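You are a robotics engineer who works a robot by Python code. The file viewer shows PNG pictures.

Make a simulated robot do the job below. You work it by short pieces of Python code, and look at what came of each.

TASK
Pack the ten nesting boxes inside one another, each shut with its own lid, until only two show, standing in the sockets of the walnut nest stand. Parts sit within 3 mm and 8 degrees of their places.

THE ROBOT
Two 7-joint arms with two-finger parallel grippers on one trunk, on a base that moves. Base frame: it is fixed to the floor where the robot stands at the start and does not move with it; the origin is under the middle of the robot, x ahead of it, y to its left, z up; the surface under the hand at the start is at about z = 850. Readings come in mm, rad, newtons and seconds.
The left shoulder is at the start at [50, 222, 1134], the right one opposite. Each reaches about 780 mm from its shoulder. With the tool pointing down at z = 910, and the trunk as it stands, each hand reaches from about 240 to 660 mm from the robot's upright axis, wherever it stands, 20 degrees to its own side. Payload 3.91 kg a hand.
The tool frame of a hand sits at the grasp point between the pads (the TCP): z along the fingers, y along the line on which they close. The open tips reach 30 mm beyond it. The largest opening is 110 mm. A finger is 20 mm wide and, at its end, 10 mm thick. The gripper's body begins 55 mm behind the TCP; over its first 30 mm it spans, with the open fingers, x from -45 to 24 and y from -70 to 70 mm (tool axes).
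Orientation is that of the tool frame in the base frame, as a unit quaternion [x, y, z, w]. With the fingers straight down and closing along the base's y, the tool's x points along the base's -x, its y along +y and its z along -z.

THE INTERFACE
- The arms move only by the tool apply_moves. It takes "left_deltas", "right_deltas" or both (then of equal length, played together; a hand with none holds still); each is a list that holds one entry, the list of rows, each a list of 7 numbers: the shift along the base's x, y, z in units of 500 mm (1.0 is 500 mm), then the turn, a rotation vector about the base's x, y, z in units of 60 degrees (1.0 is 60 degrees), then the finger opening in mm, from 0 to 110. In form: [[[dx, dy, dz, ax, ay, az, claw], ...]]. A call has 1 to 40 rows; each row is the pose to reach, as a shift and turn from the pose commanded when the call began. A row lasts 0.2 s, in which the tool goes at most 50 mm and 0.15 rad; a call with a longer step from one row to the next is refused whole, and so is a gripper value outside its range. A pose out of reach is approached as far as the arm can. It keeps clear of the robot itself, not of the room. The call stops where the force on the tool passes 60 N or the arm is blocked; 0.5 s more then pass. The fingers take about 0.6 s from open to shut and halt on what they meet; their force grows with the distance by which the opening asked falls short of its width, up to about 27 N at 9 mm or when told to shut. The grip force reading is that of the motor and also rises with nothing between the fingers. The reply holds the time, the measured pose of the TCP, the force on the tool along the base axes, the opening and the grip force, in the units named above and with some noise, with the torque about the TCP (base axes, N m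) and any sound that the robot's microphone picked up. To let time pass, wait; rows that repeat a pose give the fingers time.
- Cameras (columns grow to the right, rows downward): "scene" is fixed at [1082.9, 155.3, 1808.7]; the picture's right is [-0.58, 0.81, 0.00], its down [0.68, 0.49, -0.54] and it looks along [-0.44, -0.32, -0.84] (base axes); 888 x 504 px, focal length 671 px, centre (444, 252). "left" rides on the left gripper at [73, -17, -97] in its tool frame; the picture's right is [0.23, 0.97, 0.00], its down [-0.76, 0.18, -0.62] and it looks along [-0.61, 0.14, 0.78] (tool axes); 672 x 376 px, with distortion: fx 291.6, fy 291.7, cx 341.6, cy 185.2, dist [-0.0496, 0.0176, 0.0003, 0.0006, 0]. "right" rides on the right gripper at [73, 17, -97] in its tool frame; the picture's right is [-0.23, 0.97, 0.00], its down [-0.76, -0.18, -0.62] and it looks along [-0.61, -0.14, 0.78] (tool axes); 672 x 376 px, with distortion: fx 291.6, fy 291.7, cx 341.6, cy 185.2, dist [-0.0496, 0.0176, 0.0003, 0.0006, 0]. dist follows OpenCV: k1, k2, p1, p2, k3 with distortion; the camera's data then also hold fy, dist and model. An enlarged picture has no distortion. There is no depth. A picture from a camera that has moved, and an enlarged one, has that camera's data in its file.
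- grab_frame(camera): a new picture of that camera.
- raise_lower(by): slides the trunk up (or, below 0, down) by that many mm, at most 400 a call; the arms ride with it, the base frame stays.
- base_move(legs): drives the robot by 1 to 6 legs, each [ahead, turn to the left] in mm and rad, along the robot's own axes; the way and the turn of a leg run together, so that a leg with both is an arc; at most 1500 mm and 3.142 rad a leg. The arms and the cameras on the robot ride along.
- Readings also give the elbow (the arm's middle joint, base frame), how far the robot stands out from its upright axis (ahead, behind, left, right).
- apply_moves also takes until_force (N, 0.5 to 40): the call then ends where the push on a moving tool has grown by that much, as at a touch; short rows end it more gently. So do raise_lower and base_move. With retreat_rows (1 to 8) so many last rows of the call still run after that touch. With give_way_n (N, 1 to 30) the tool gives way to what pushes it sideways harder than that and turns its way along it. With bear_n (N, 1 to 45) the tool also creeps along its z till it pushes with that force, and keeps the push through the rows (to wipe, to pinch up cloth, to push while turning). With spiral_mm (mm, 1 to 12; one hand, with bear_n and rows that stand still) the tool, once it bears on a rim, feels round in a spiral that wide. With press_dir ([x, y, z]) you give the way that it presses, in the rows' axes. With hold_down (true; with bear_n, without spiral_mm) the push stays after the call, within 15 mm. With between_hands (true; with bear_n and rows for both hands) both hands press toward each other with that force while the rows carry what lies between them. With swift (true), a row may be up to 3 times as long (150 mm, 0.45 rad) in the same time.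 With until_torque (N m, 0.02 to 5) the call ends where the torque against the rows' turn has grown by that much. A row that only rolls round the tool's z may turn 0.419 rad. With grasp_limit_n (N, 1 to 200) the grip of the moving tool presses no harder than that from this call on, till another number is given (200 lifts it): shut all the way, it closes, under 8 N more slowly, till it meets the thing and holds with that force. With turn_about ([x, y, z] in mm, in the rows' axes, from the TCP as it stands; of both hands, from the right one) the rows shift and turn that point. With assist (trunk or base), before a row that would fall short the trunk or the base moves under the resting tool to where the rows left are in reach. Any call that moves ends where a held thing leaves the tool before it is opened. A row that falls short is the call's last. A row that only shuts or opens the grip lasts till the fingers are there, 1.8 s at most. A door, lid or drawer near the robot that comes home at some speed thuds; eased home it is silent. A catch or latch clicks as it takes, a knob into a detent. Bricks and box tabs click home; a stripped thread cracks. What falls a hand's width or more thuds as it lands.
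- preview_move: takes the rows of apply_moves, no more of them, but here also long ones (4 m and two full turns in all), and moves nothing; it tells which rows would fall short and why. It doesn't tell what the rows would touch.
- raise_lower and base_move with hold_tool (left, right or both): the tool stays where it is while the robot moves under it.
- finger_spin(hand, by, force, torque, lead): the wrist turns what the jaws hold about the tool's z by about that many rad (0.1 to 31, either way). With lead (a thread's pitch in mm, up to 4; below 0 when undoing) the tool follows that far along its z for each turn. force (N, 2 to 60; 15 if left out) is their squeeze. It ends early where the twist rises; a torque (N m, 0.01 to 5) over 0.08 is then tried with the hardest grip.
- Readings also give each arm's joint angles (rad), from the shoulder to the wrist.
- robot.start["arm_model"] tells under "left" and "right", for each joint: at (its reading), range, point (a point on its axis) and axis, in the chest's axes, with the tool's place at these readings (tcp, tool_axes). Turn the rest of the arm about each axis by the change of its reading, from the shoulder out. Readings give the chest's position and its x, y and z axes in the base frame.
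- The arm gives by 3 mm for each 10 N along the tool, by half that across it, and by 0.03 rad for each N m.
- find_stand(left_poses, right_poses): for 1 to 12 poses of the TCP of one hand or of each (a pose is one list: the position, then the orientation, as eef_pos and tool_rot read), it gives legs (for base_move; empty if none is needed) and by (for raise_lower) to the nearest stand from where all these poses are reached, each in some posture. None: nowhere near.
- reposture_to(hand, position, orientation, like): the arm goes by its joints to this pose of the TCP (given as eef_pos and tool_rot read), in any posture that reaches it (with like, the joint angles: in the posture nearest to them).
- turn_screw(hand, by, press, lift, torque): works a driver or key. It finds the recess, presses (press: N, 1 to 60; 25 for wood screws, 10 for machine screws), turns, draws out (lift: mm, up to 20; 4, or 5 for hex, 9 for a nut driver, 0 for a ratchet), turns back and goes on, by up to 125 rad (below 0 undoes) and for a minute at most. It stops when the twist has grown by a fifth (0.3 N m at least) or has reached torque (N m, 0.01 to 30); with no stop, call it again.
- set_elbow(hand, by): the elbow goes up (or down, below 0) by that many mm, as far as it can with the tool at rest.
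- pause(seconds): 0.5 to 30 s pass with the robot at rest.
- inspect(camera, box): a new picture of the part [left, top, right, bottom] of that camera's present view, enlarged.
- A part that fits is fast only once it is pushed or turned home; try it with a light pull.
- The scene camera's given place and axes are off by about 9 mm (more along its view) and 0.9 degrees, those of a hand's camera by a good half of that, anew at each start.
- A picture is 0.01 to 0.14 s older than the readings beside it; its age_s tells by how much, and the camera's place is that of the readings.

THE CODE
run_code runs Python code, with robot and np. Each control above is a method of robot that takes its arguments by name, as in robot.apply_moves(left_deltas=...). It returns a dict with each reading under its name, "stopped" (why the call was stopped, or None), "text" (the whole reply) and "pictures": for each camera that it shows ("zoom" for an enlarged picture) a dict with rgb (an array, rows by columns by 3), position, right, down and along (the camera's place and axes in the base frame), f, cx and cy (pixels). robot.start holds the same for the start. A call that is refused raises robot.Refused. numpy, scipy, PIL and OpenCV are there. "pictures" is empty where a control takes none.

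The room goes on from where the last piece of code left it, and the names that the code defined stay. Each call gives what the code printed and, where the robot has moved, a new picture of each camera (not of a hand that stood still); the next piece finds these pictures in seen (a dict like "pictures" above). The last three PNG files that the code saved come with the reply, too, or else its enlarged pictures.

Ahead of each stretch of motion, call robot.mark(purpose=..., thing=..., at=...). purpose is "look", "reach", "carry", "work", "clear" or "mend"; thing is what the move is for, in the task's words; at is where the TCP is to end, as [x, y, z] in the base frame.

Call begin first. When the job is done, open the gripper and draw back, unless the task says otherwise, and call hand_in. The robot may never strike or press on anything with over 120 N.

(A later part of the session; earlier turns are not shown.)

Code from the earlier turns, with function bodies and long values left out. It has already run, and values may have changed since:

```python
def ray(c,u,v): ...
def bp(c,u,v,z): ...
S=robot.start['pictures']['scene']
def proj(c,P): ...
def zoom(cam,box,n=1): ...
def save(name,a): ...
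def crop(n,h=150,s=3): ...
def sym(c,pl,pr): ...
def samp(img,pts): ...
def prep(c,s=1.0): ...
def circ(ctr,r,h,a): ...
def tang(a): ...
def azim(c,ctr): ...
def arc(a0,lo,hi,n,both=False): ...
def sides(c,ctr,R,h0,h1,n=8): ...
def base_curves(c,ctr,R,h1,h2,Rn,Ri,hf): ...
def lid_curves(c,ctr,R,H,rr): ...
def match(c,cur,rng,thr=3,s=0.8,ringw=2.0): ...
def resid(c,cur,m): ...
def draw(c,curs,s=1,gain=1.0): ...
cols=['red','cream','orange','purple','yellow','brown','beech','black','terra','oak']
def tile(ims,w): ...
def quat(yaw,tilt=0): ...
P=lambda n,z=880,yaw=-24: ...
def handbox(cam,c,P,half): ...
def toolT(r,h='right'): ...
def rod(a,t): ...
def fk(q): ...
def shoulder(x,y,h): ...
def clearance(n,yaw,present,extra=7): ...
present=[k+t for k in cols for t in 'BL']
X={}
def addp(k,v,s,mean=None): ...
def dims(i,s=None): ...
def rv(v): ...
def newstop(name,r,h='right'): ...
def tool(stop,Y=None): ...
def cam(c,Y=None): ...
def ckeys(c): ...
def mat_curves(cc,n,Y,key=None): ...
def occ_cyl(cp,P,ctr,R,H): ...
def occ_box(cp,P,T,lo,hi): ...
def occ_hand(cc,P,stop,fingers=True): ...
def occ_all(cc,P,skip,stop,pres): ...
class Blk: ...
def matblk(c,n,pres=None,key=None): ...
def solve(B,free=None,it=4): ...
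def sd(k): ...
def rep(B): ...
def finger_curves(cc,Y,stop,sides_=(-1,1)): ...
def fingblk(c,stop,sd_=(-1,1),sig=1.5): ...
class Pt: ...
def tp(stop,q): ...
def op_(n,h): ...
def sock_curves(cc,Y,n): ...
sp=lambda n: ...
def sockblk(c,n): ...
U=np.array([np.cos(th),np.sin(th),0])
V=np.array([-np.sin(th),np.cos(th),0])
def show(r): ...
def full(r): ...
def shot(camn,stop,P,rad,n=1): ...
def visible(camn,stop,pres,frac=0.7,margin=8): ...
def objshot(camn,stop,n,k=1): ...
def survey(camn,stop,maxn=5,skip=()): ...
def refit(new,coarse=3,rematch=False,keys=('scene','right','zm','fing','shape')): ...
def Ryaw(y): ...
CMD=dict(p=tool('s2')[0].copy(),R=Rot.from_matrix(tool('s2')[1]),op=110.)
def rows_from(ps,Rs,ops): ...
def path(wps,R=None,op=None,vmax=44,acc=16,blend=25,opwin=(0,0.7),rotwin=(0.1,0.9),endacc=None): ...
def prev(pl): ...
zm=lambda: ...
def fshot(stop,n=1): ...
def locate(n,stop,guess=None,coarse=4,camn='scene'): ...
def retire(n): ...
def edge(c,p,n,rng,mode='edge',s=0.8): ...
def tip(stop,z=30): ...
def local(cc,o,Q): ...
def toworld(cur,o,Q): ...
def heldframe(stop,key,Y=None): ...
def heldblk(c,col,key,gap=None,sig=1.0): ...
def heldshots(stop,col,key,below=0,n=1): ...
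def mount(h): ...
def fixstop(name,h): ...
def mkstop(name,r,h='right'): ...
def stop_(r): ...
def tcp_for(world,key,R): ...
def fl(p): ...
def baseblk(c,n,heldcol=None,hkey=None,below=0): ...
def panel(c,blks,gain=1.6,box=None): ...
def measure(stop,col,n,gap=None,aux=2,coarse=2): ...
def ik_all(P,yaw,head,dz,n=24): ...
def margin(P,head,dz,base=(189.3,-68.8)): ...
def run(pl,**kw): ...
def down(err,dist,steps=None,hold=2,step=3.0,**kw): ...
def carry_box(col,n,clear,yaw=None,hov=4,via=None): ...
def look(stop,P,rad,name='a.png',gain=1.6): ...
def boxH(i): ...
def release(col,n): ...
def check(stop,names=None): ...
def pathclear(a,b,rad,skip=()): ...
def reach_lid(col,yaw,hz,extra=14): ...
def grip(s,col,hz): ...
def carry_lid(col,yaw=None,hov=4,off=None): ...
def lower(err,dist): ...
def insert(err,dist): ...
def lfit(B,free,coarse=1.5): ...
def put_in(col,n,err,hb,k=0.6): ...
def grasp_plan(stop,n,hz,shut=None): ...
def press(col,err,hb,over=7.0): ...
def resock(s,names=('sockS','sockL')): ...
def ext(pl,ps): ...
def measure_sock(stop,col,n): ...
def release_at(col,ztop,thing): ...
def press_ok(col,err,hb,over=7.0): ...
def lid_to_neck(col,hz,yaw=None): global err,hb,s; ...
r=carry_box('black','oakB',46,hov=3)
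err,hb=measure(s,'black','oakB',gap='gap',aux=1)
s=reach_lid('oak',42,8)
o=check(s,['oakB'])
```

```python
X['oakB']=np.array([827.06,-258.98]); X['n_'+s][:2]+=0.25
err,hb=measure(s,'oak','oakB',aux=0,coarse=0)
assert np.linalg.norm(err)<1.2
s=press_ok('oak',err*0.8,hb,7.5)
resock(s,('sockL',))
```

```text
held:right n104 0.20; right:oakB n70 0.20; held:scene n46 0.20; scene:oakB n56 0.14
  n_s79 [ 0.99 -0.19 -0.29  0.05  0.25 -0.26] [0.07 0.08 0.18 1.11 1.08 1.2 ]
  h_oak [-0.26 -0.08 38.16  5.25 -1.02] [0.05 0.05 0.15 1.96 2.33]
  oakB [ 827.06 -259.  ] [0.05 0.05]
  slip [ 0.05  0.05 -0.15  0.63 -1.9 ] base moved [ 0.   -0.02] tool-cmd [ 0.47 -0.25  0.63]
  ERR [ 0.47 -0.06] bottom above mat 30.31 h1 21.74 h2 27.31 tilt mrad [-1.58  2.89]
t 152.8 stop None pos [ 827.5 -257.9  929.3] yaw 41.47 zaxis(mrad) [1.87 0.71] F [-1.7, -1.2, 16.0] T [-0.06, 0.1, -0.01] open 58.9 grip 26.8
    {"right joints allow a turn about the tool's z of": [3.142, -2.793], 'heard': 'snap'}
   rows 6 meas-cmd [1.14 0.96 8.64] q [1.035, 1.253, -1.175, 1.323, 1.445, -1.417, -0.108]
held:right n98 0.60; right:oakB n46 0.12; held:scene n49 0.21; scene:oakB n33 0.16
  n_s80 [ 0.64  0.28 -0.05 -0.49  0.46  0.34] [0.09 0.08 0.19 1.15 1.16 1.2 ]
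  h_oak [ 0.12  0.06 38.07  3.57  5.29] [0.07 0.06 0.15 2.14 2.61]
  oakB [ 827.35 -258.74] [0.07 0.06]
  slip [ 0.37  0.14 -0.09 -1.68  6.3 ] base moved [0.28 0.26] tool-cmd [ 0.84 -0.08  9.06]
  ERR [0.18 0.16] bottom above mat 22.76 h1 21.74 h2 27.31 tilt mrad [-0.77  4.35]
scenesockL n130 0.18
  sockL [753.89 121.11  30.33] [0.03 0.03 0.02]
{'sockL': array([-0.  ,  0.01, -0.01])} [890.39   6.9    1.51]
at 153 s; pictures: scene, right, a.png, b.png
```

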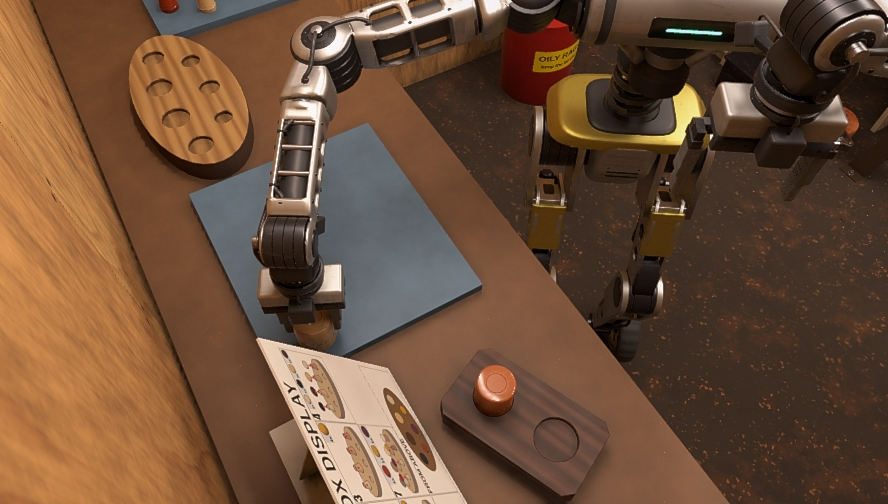

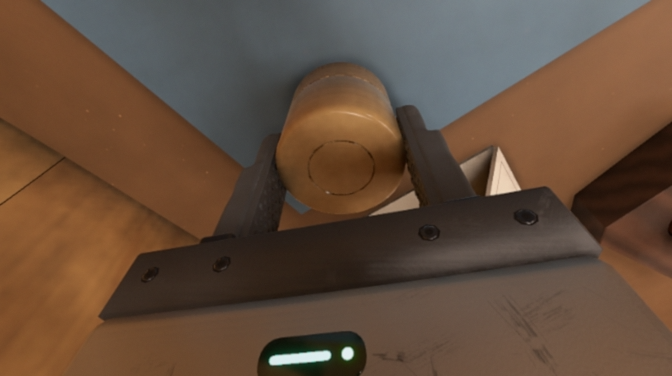

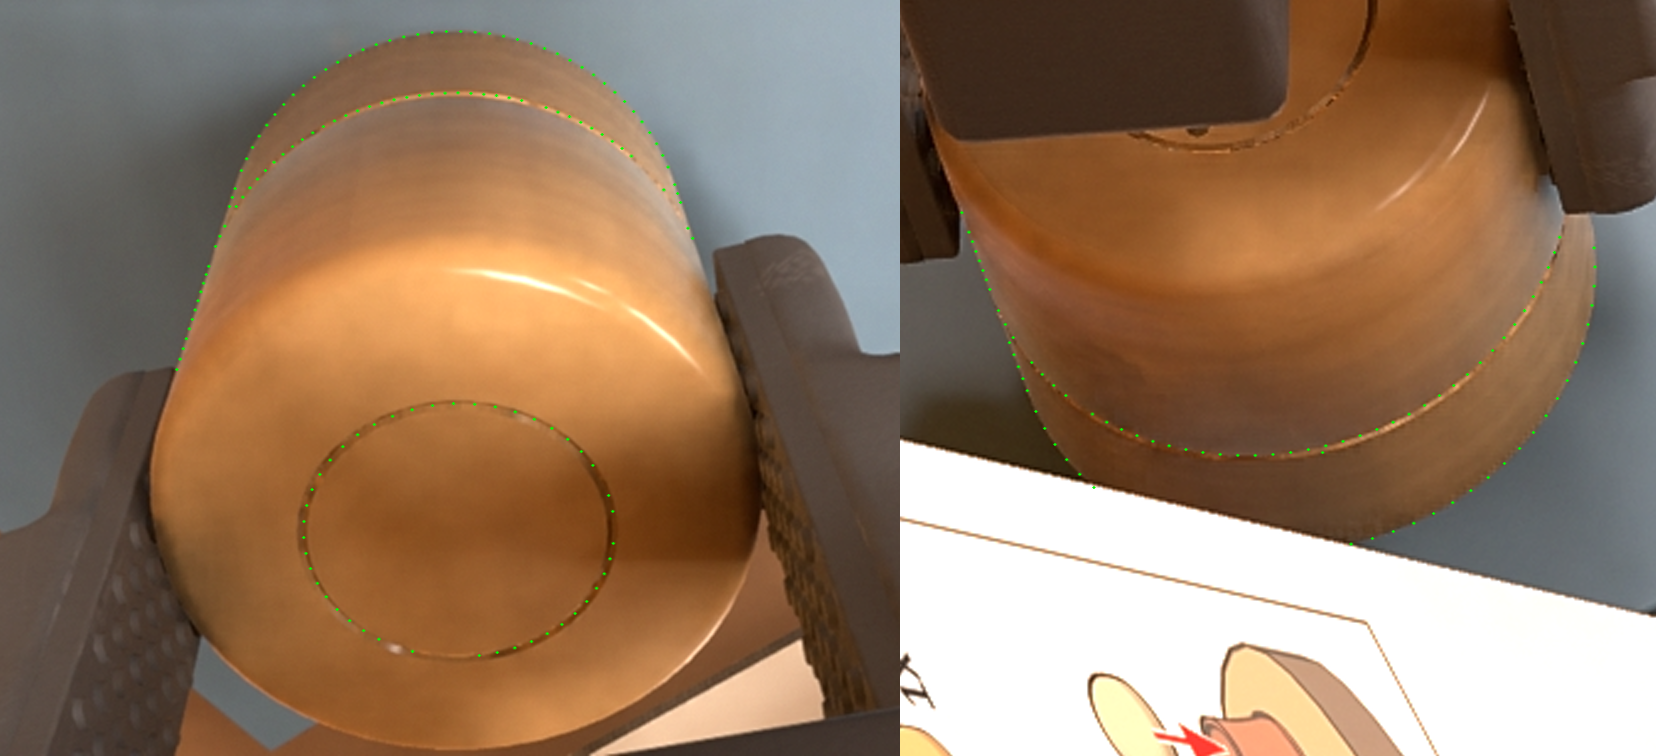

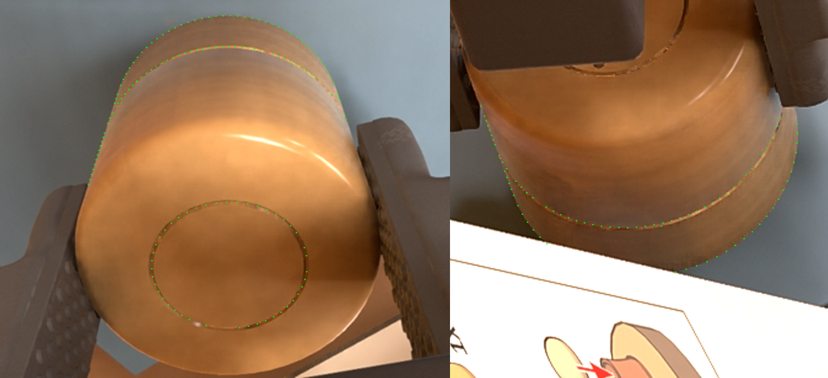

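```python
d=dims(9); below=d['h1']+1.3; X['h_oak'][:2]=[-0.15,-0.03]; R_=CMD['R']
tgt=tcp_for(np.r_[X['sockL'][:2],X['sock'][0]+4+below],'h_oak',R_)+[0,0.7,-0.3]; zt=959+below+38.1
pl=path([CMD['p']+[0,0,42],[738,-175,zt-8],[746,-40,zt],np.r_[tgt[:2],zt],tgt],R_,blend=22,endacc=9,acc=13,vmax=40)
hs=np.linspace(853,1115,40); card=np.array([U*(793+(h-853)*0.577)+V*v+[0,0,h] for h in hs for v in np.linspace(176,605,60)])
mn=999
for p in pl[0]:
    for z0_,z1_,rad in [(-62,55,52),(55,125,78),(125,260,65)]:
        dz=np.maximum(np.maximum(p[2]+z0_-card[:,2],card[:,2]-p[2]-z1_),0); dr=np.maximum(np.linalg.norm(card[:,:2]-p[:2],axis=1)-rad,0); mn=min(mn,np.hypot(dz,dr).min())
print('card clearance (worst case)',mn); print(np.array(pl[0]))
assert mn>12
print(prev(ext(pl,[tgt+[0,10,-14]]))['text'])
robot.mark(purpose='carry',thing='shut large tan nest into the larger socket of the walnut nest stand',at=fl(tgt-[0,0,10.5]))
r=run(pl); present.remove('oakB'); s=stop_(r); err,hb=measure_sock(s,'oak','sockL')
```

```text
card clearance (worst case) 17.13012509360921
[[ 826.36 -258.86  929.38]
 [ 825.14 -257.7   950.35]
 [ 807.85 -241.3   972.83]
 [ 782.15 -216.9   987.42]
 [ 756.39 -192.46 1001.84]
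 [ 740.35 -160.5  1012.29]
 [ 741.12 -122.37 1015.26]
 [ 743.38  -84.18 1017.52]
 [ 745.59  -45.97 1019.56]
 [ 747.43   -7.7  1020.14]
 [ 749.13   30.59 1020.14]
 [ 750.83   68.88 1020.14]
 [ 752.52  106.9  1017.55]
 [ 753.15  121.23  994.  ]
 [ 753.15  121.23  972.44]
 [ 753.15  121.23  959.51]
 [ 753.15  121.23  955.2 ]]
every row is in reach
t 156.7 stop None pos [753.6 121.3 956.2] yaw 41.73 zaxis(mrad) [-0.71  1.87] F [0.1, 0.0, -0.6] T [-0.02, 0.02, -0.01] open 58.9 grip 27.4
    {"right joints allow a turn about the tool's z of": [2.618, -3.491]}
   rows 17 meas-cmd [0.45 0.07 1.  ] q [1.299, 0.312, -1.257, 0.977, 1.23, -1.609, 0.461]
held:right n110 0.17; rightsockL n29 0.11; held:scene n38 0.15; scenesockL n30 0.12
  n_s81 [ 0.79 -0.69  0.29 -0.32 -0.11  0.39] [0.15 0.09 0.29 1.17 1.18 1.2 ]
  h_oak [-0.01  0.12 37.84  1.02  3.35] [0.06 0.04 0.16 1.39 1.89]
  sockL [753.81 121.13  30.32] [0.11 0.05 0.04]
  gap [1.15] [0.18]
  sock [890.15   6.9    1.5 ] [0.33 0.05 0.04]
  slip [ 0.14  0.15 -0.22 -2.55 -1.93] socket moved [-0.08  0.03 -0.01] tool-cmd [-0.51 -0.01  0.91]
  ERR [ 1.32 -0.2 ] above top 5.21943060147521 tilt [2.46 1.57]
at 157 s; pictures: scene, right, a.png
```

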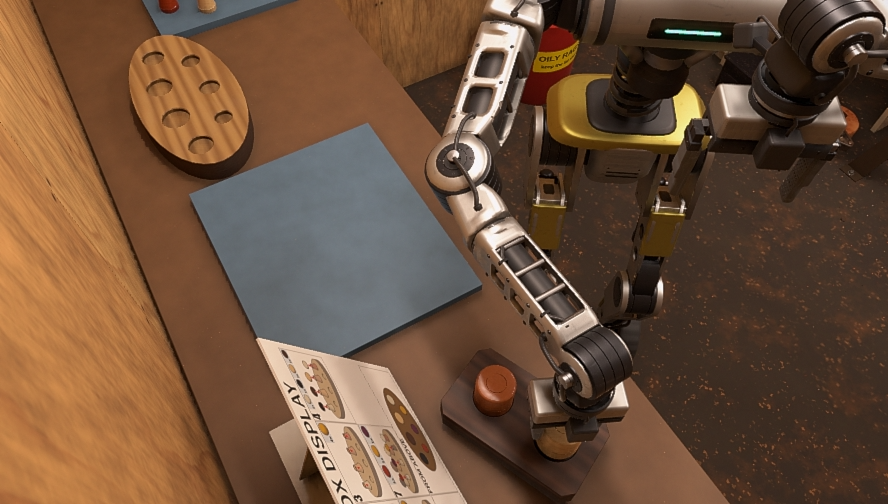

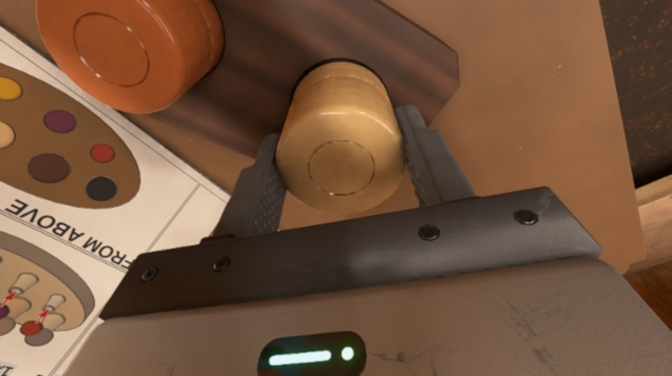

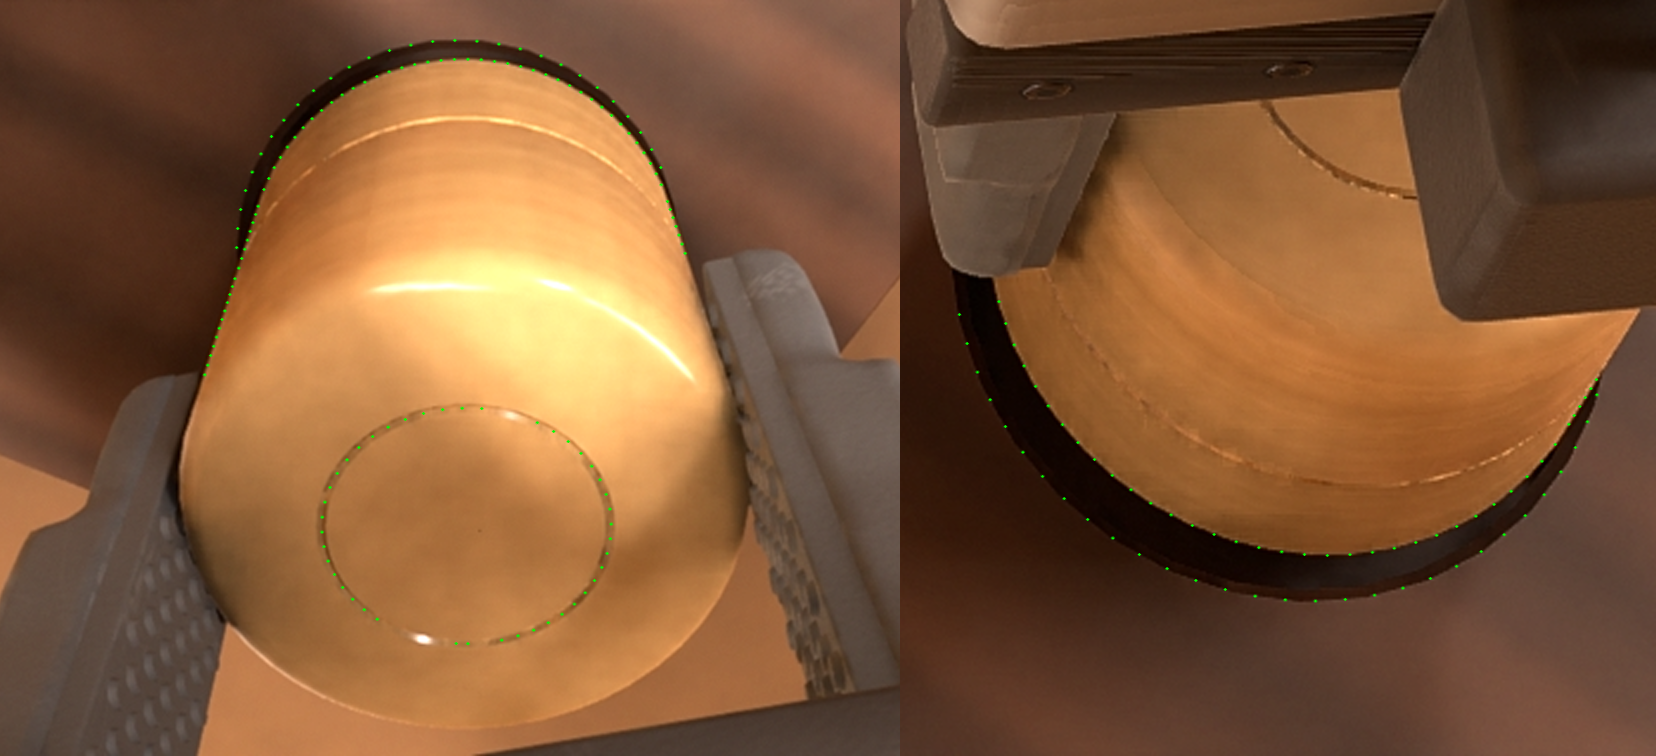

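```python
D=hb+6.5+1.5
r=down(err*0.75,D,steps=[1.2,3.5,6,8.5,11,D],hold=0,until_force=10); s=stop_(r)
look(s,np.r_[X['sockL'][:2],905],50,gain=1.3); print('bottom',heldframe(s,'h_oak')[0]-[*X['sockL'][:2],X['sock'][0]+below])
```

```text
t 158.1 stop None pos [754.4 122.  944.8] yaw 41.73 zaxis(mrad) [-0.71  1.87] F [-0.3, -0.5, 4.0] T [0.0, 0.03, -0.04] open 58.9 grip 27.2
    {"right joints allow a turn about the tool's z of": [2.618, -3.316]}
   rows 6 meas-cmd [0.26 0.92 2.82] q [1.281, 0.304, -1.26, 0.951, 1.22, -1.583, 0.445]
bottom [ 1.04  0.84 -6.3 ]
at 158 s; pictures: scene, right, a.png
```

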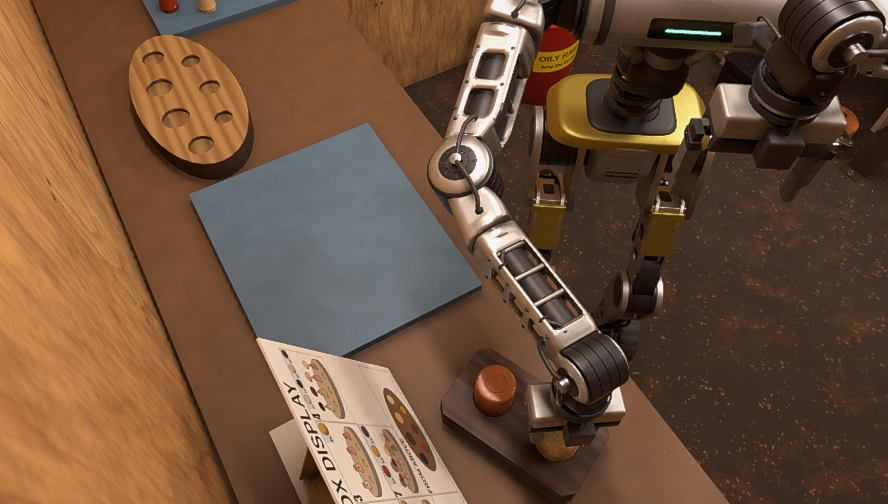

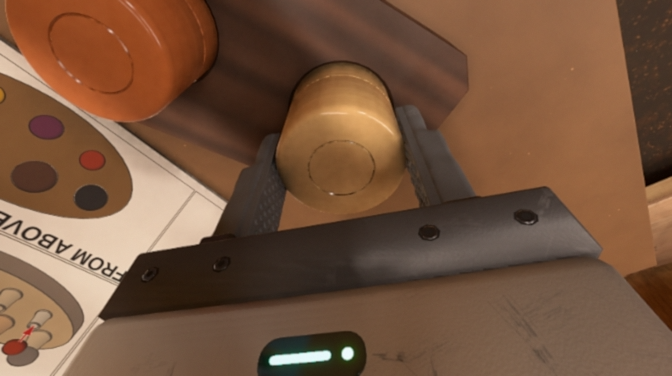

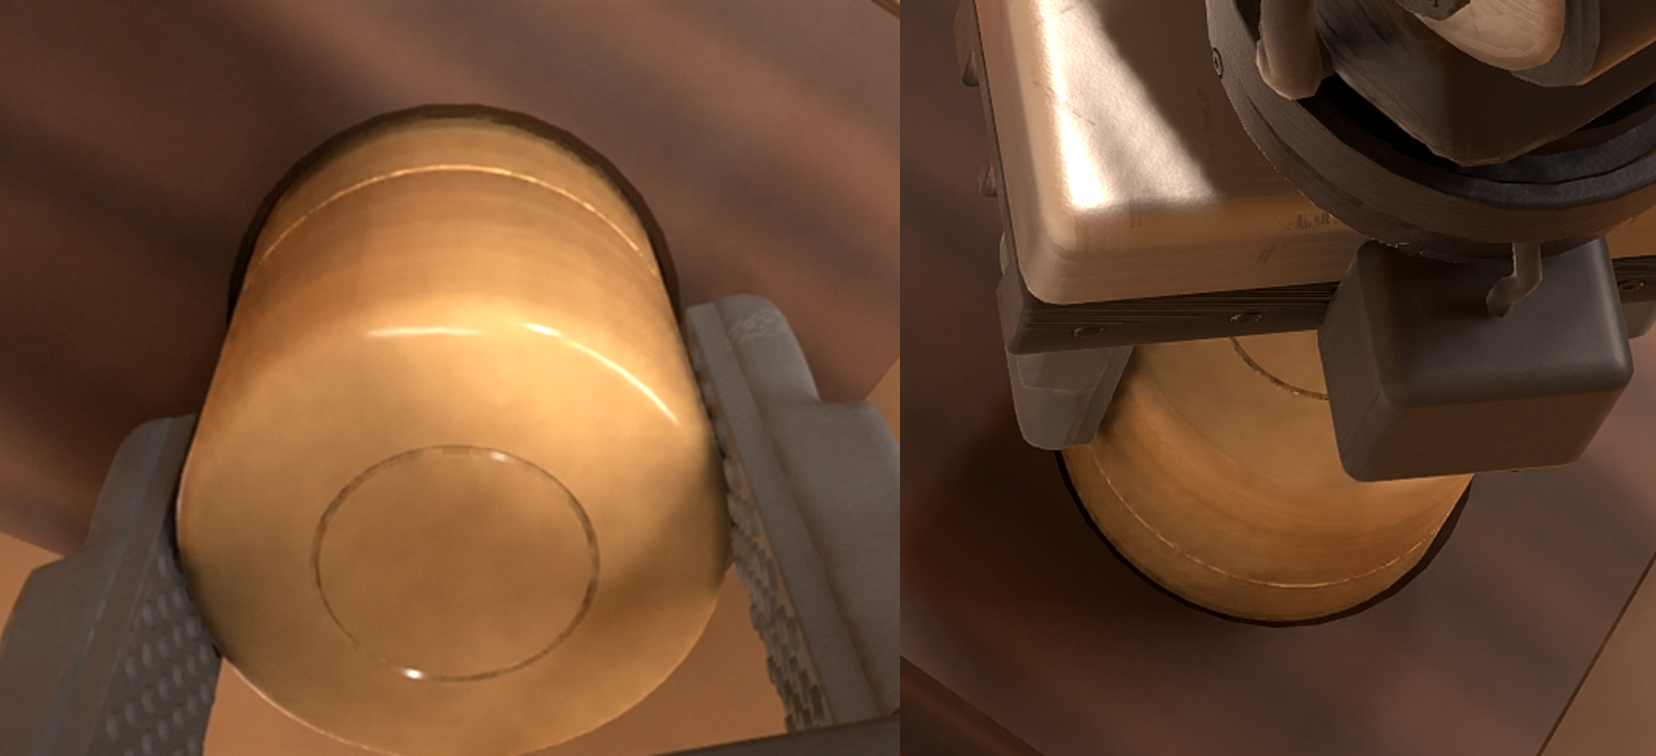

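```python
p0=CMD['p'].copy(); end=np.array([690,15,1045.])
robot.mark(purpose='clear',thing='large tan nest in its socket',at=fl(end))
CMD['op']=80.; ps,Rs,ops=path([np.r_[p0[:2],1020],end],blend=25,acc=16)
r=run(([p0]+ps,[CMD['R']]+Rs,[80.]+ops)); s=stop_(r)
ims=[]
for col,n in [('terra','sockS'),('oak','sockL')]:
    i=cols.index(col); d=dims(i); k='fin_'+col; exp=np.r_[X[n][:2],X['sock'][0]-6.5+d['h1']+1.25,0,0]; addp(k,exp,[2,2,2,30,30])
    def fn(cc,Y,k=k,d=d):
        o=Y[k][:3]; Q=rv(np.r_[Y[k][3:],0]/1000); return toworld(lid_curves(local(cc,o,Q),np.zeros(3),d['RL'],d['H'],d['rr']),o,Q)
    B=[Blk(shot(cn,s,exp[:3]+[0,0,10],46,2),[k],fn,lambda cc,P,kk:occ_hand(cc,P,s),name=cn+col) for cn in ('right','scene')]
    lfit(B,[k],2); print(col,'offset from seated (mm, mrad)',X[k]-exp)
a=zoom('scene',[425,335,625,504],2); save('a.png',a['rgb']*1.4)
g=robot.grab_frame(camera='scene')['pictures']['scene']['rgb'].astype(float); save('b.png',np.abs(g-S['rgb'])*2)
```

```text
t 160.7 stop None pos [ 689.9   16.  1044.7] yaw 41.73 zaxis(mrad) [1.16 2.58] F [-0.1, 0.0, 0.4] T [0.01, 0.02, -0.01] open 79.9 grip 0.0
    {"right joints allow a turn about the tool's z of": [2.269, -3.665]}
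   rows 8 meas-cmd [-0.1  1.  -0.3] q [1.346, 0.742, -1.199, 1.7, 1.429, -1.803, 0.754]
rightterra n48 0.69; sceneterra n122 0.23
  fin_terra [755.84  17.31 904.88   5.24 -24.37] [0.05 0.05 0.09 2.14 2.38]
terra offset from seated (mm, mrad) [  0.19   0.09  -0.51   5.24 -24.37]
rightoak n43 0.67; sceneoak n121 0.26
  fin_oak [754.78 121.4  906.68   1.97 -18.6 ] [0.06 0.05 0.08 1.85 2.17]
oak offset from seated (mm, mrad) [  0.97   0.27   0.04   1.97 -18.6 ]
at 161 s; pictures: scene, right, a.png, b.png
```

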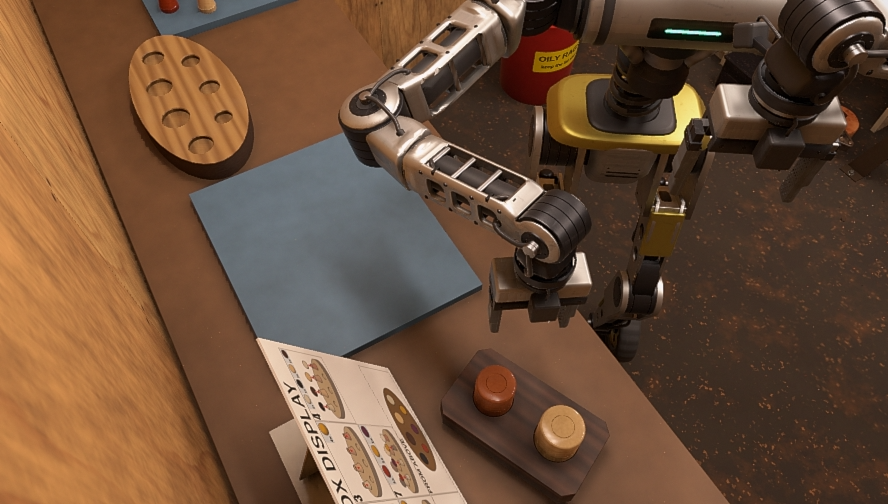

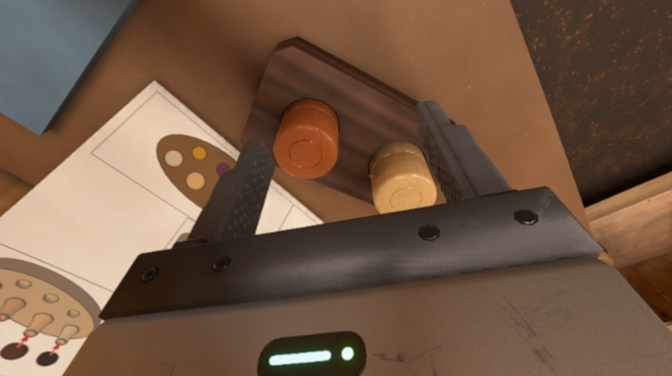

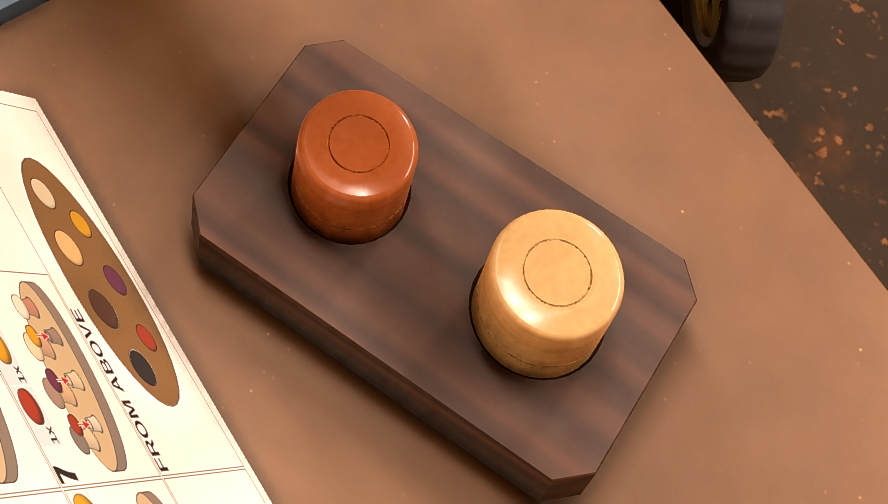

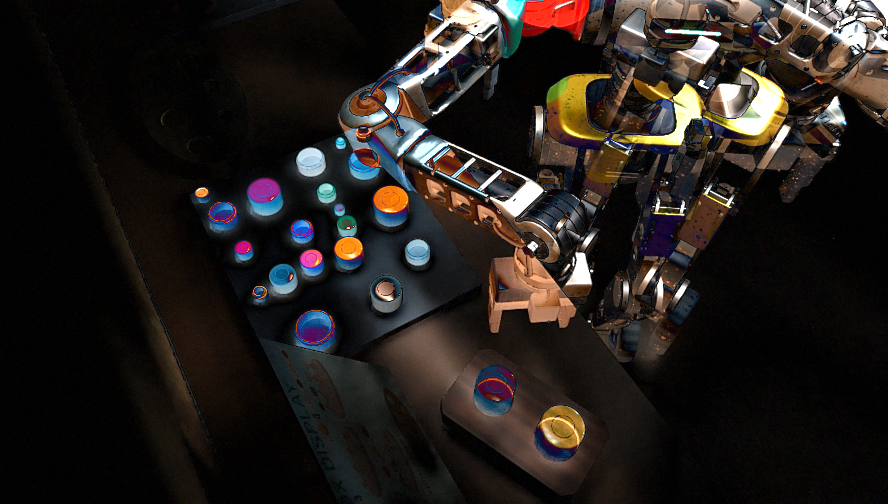

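Request:
hand_in()

```text
Handed in.
```

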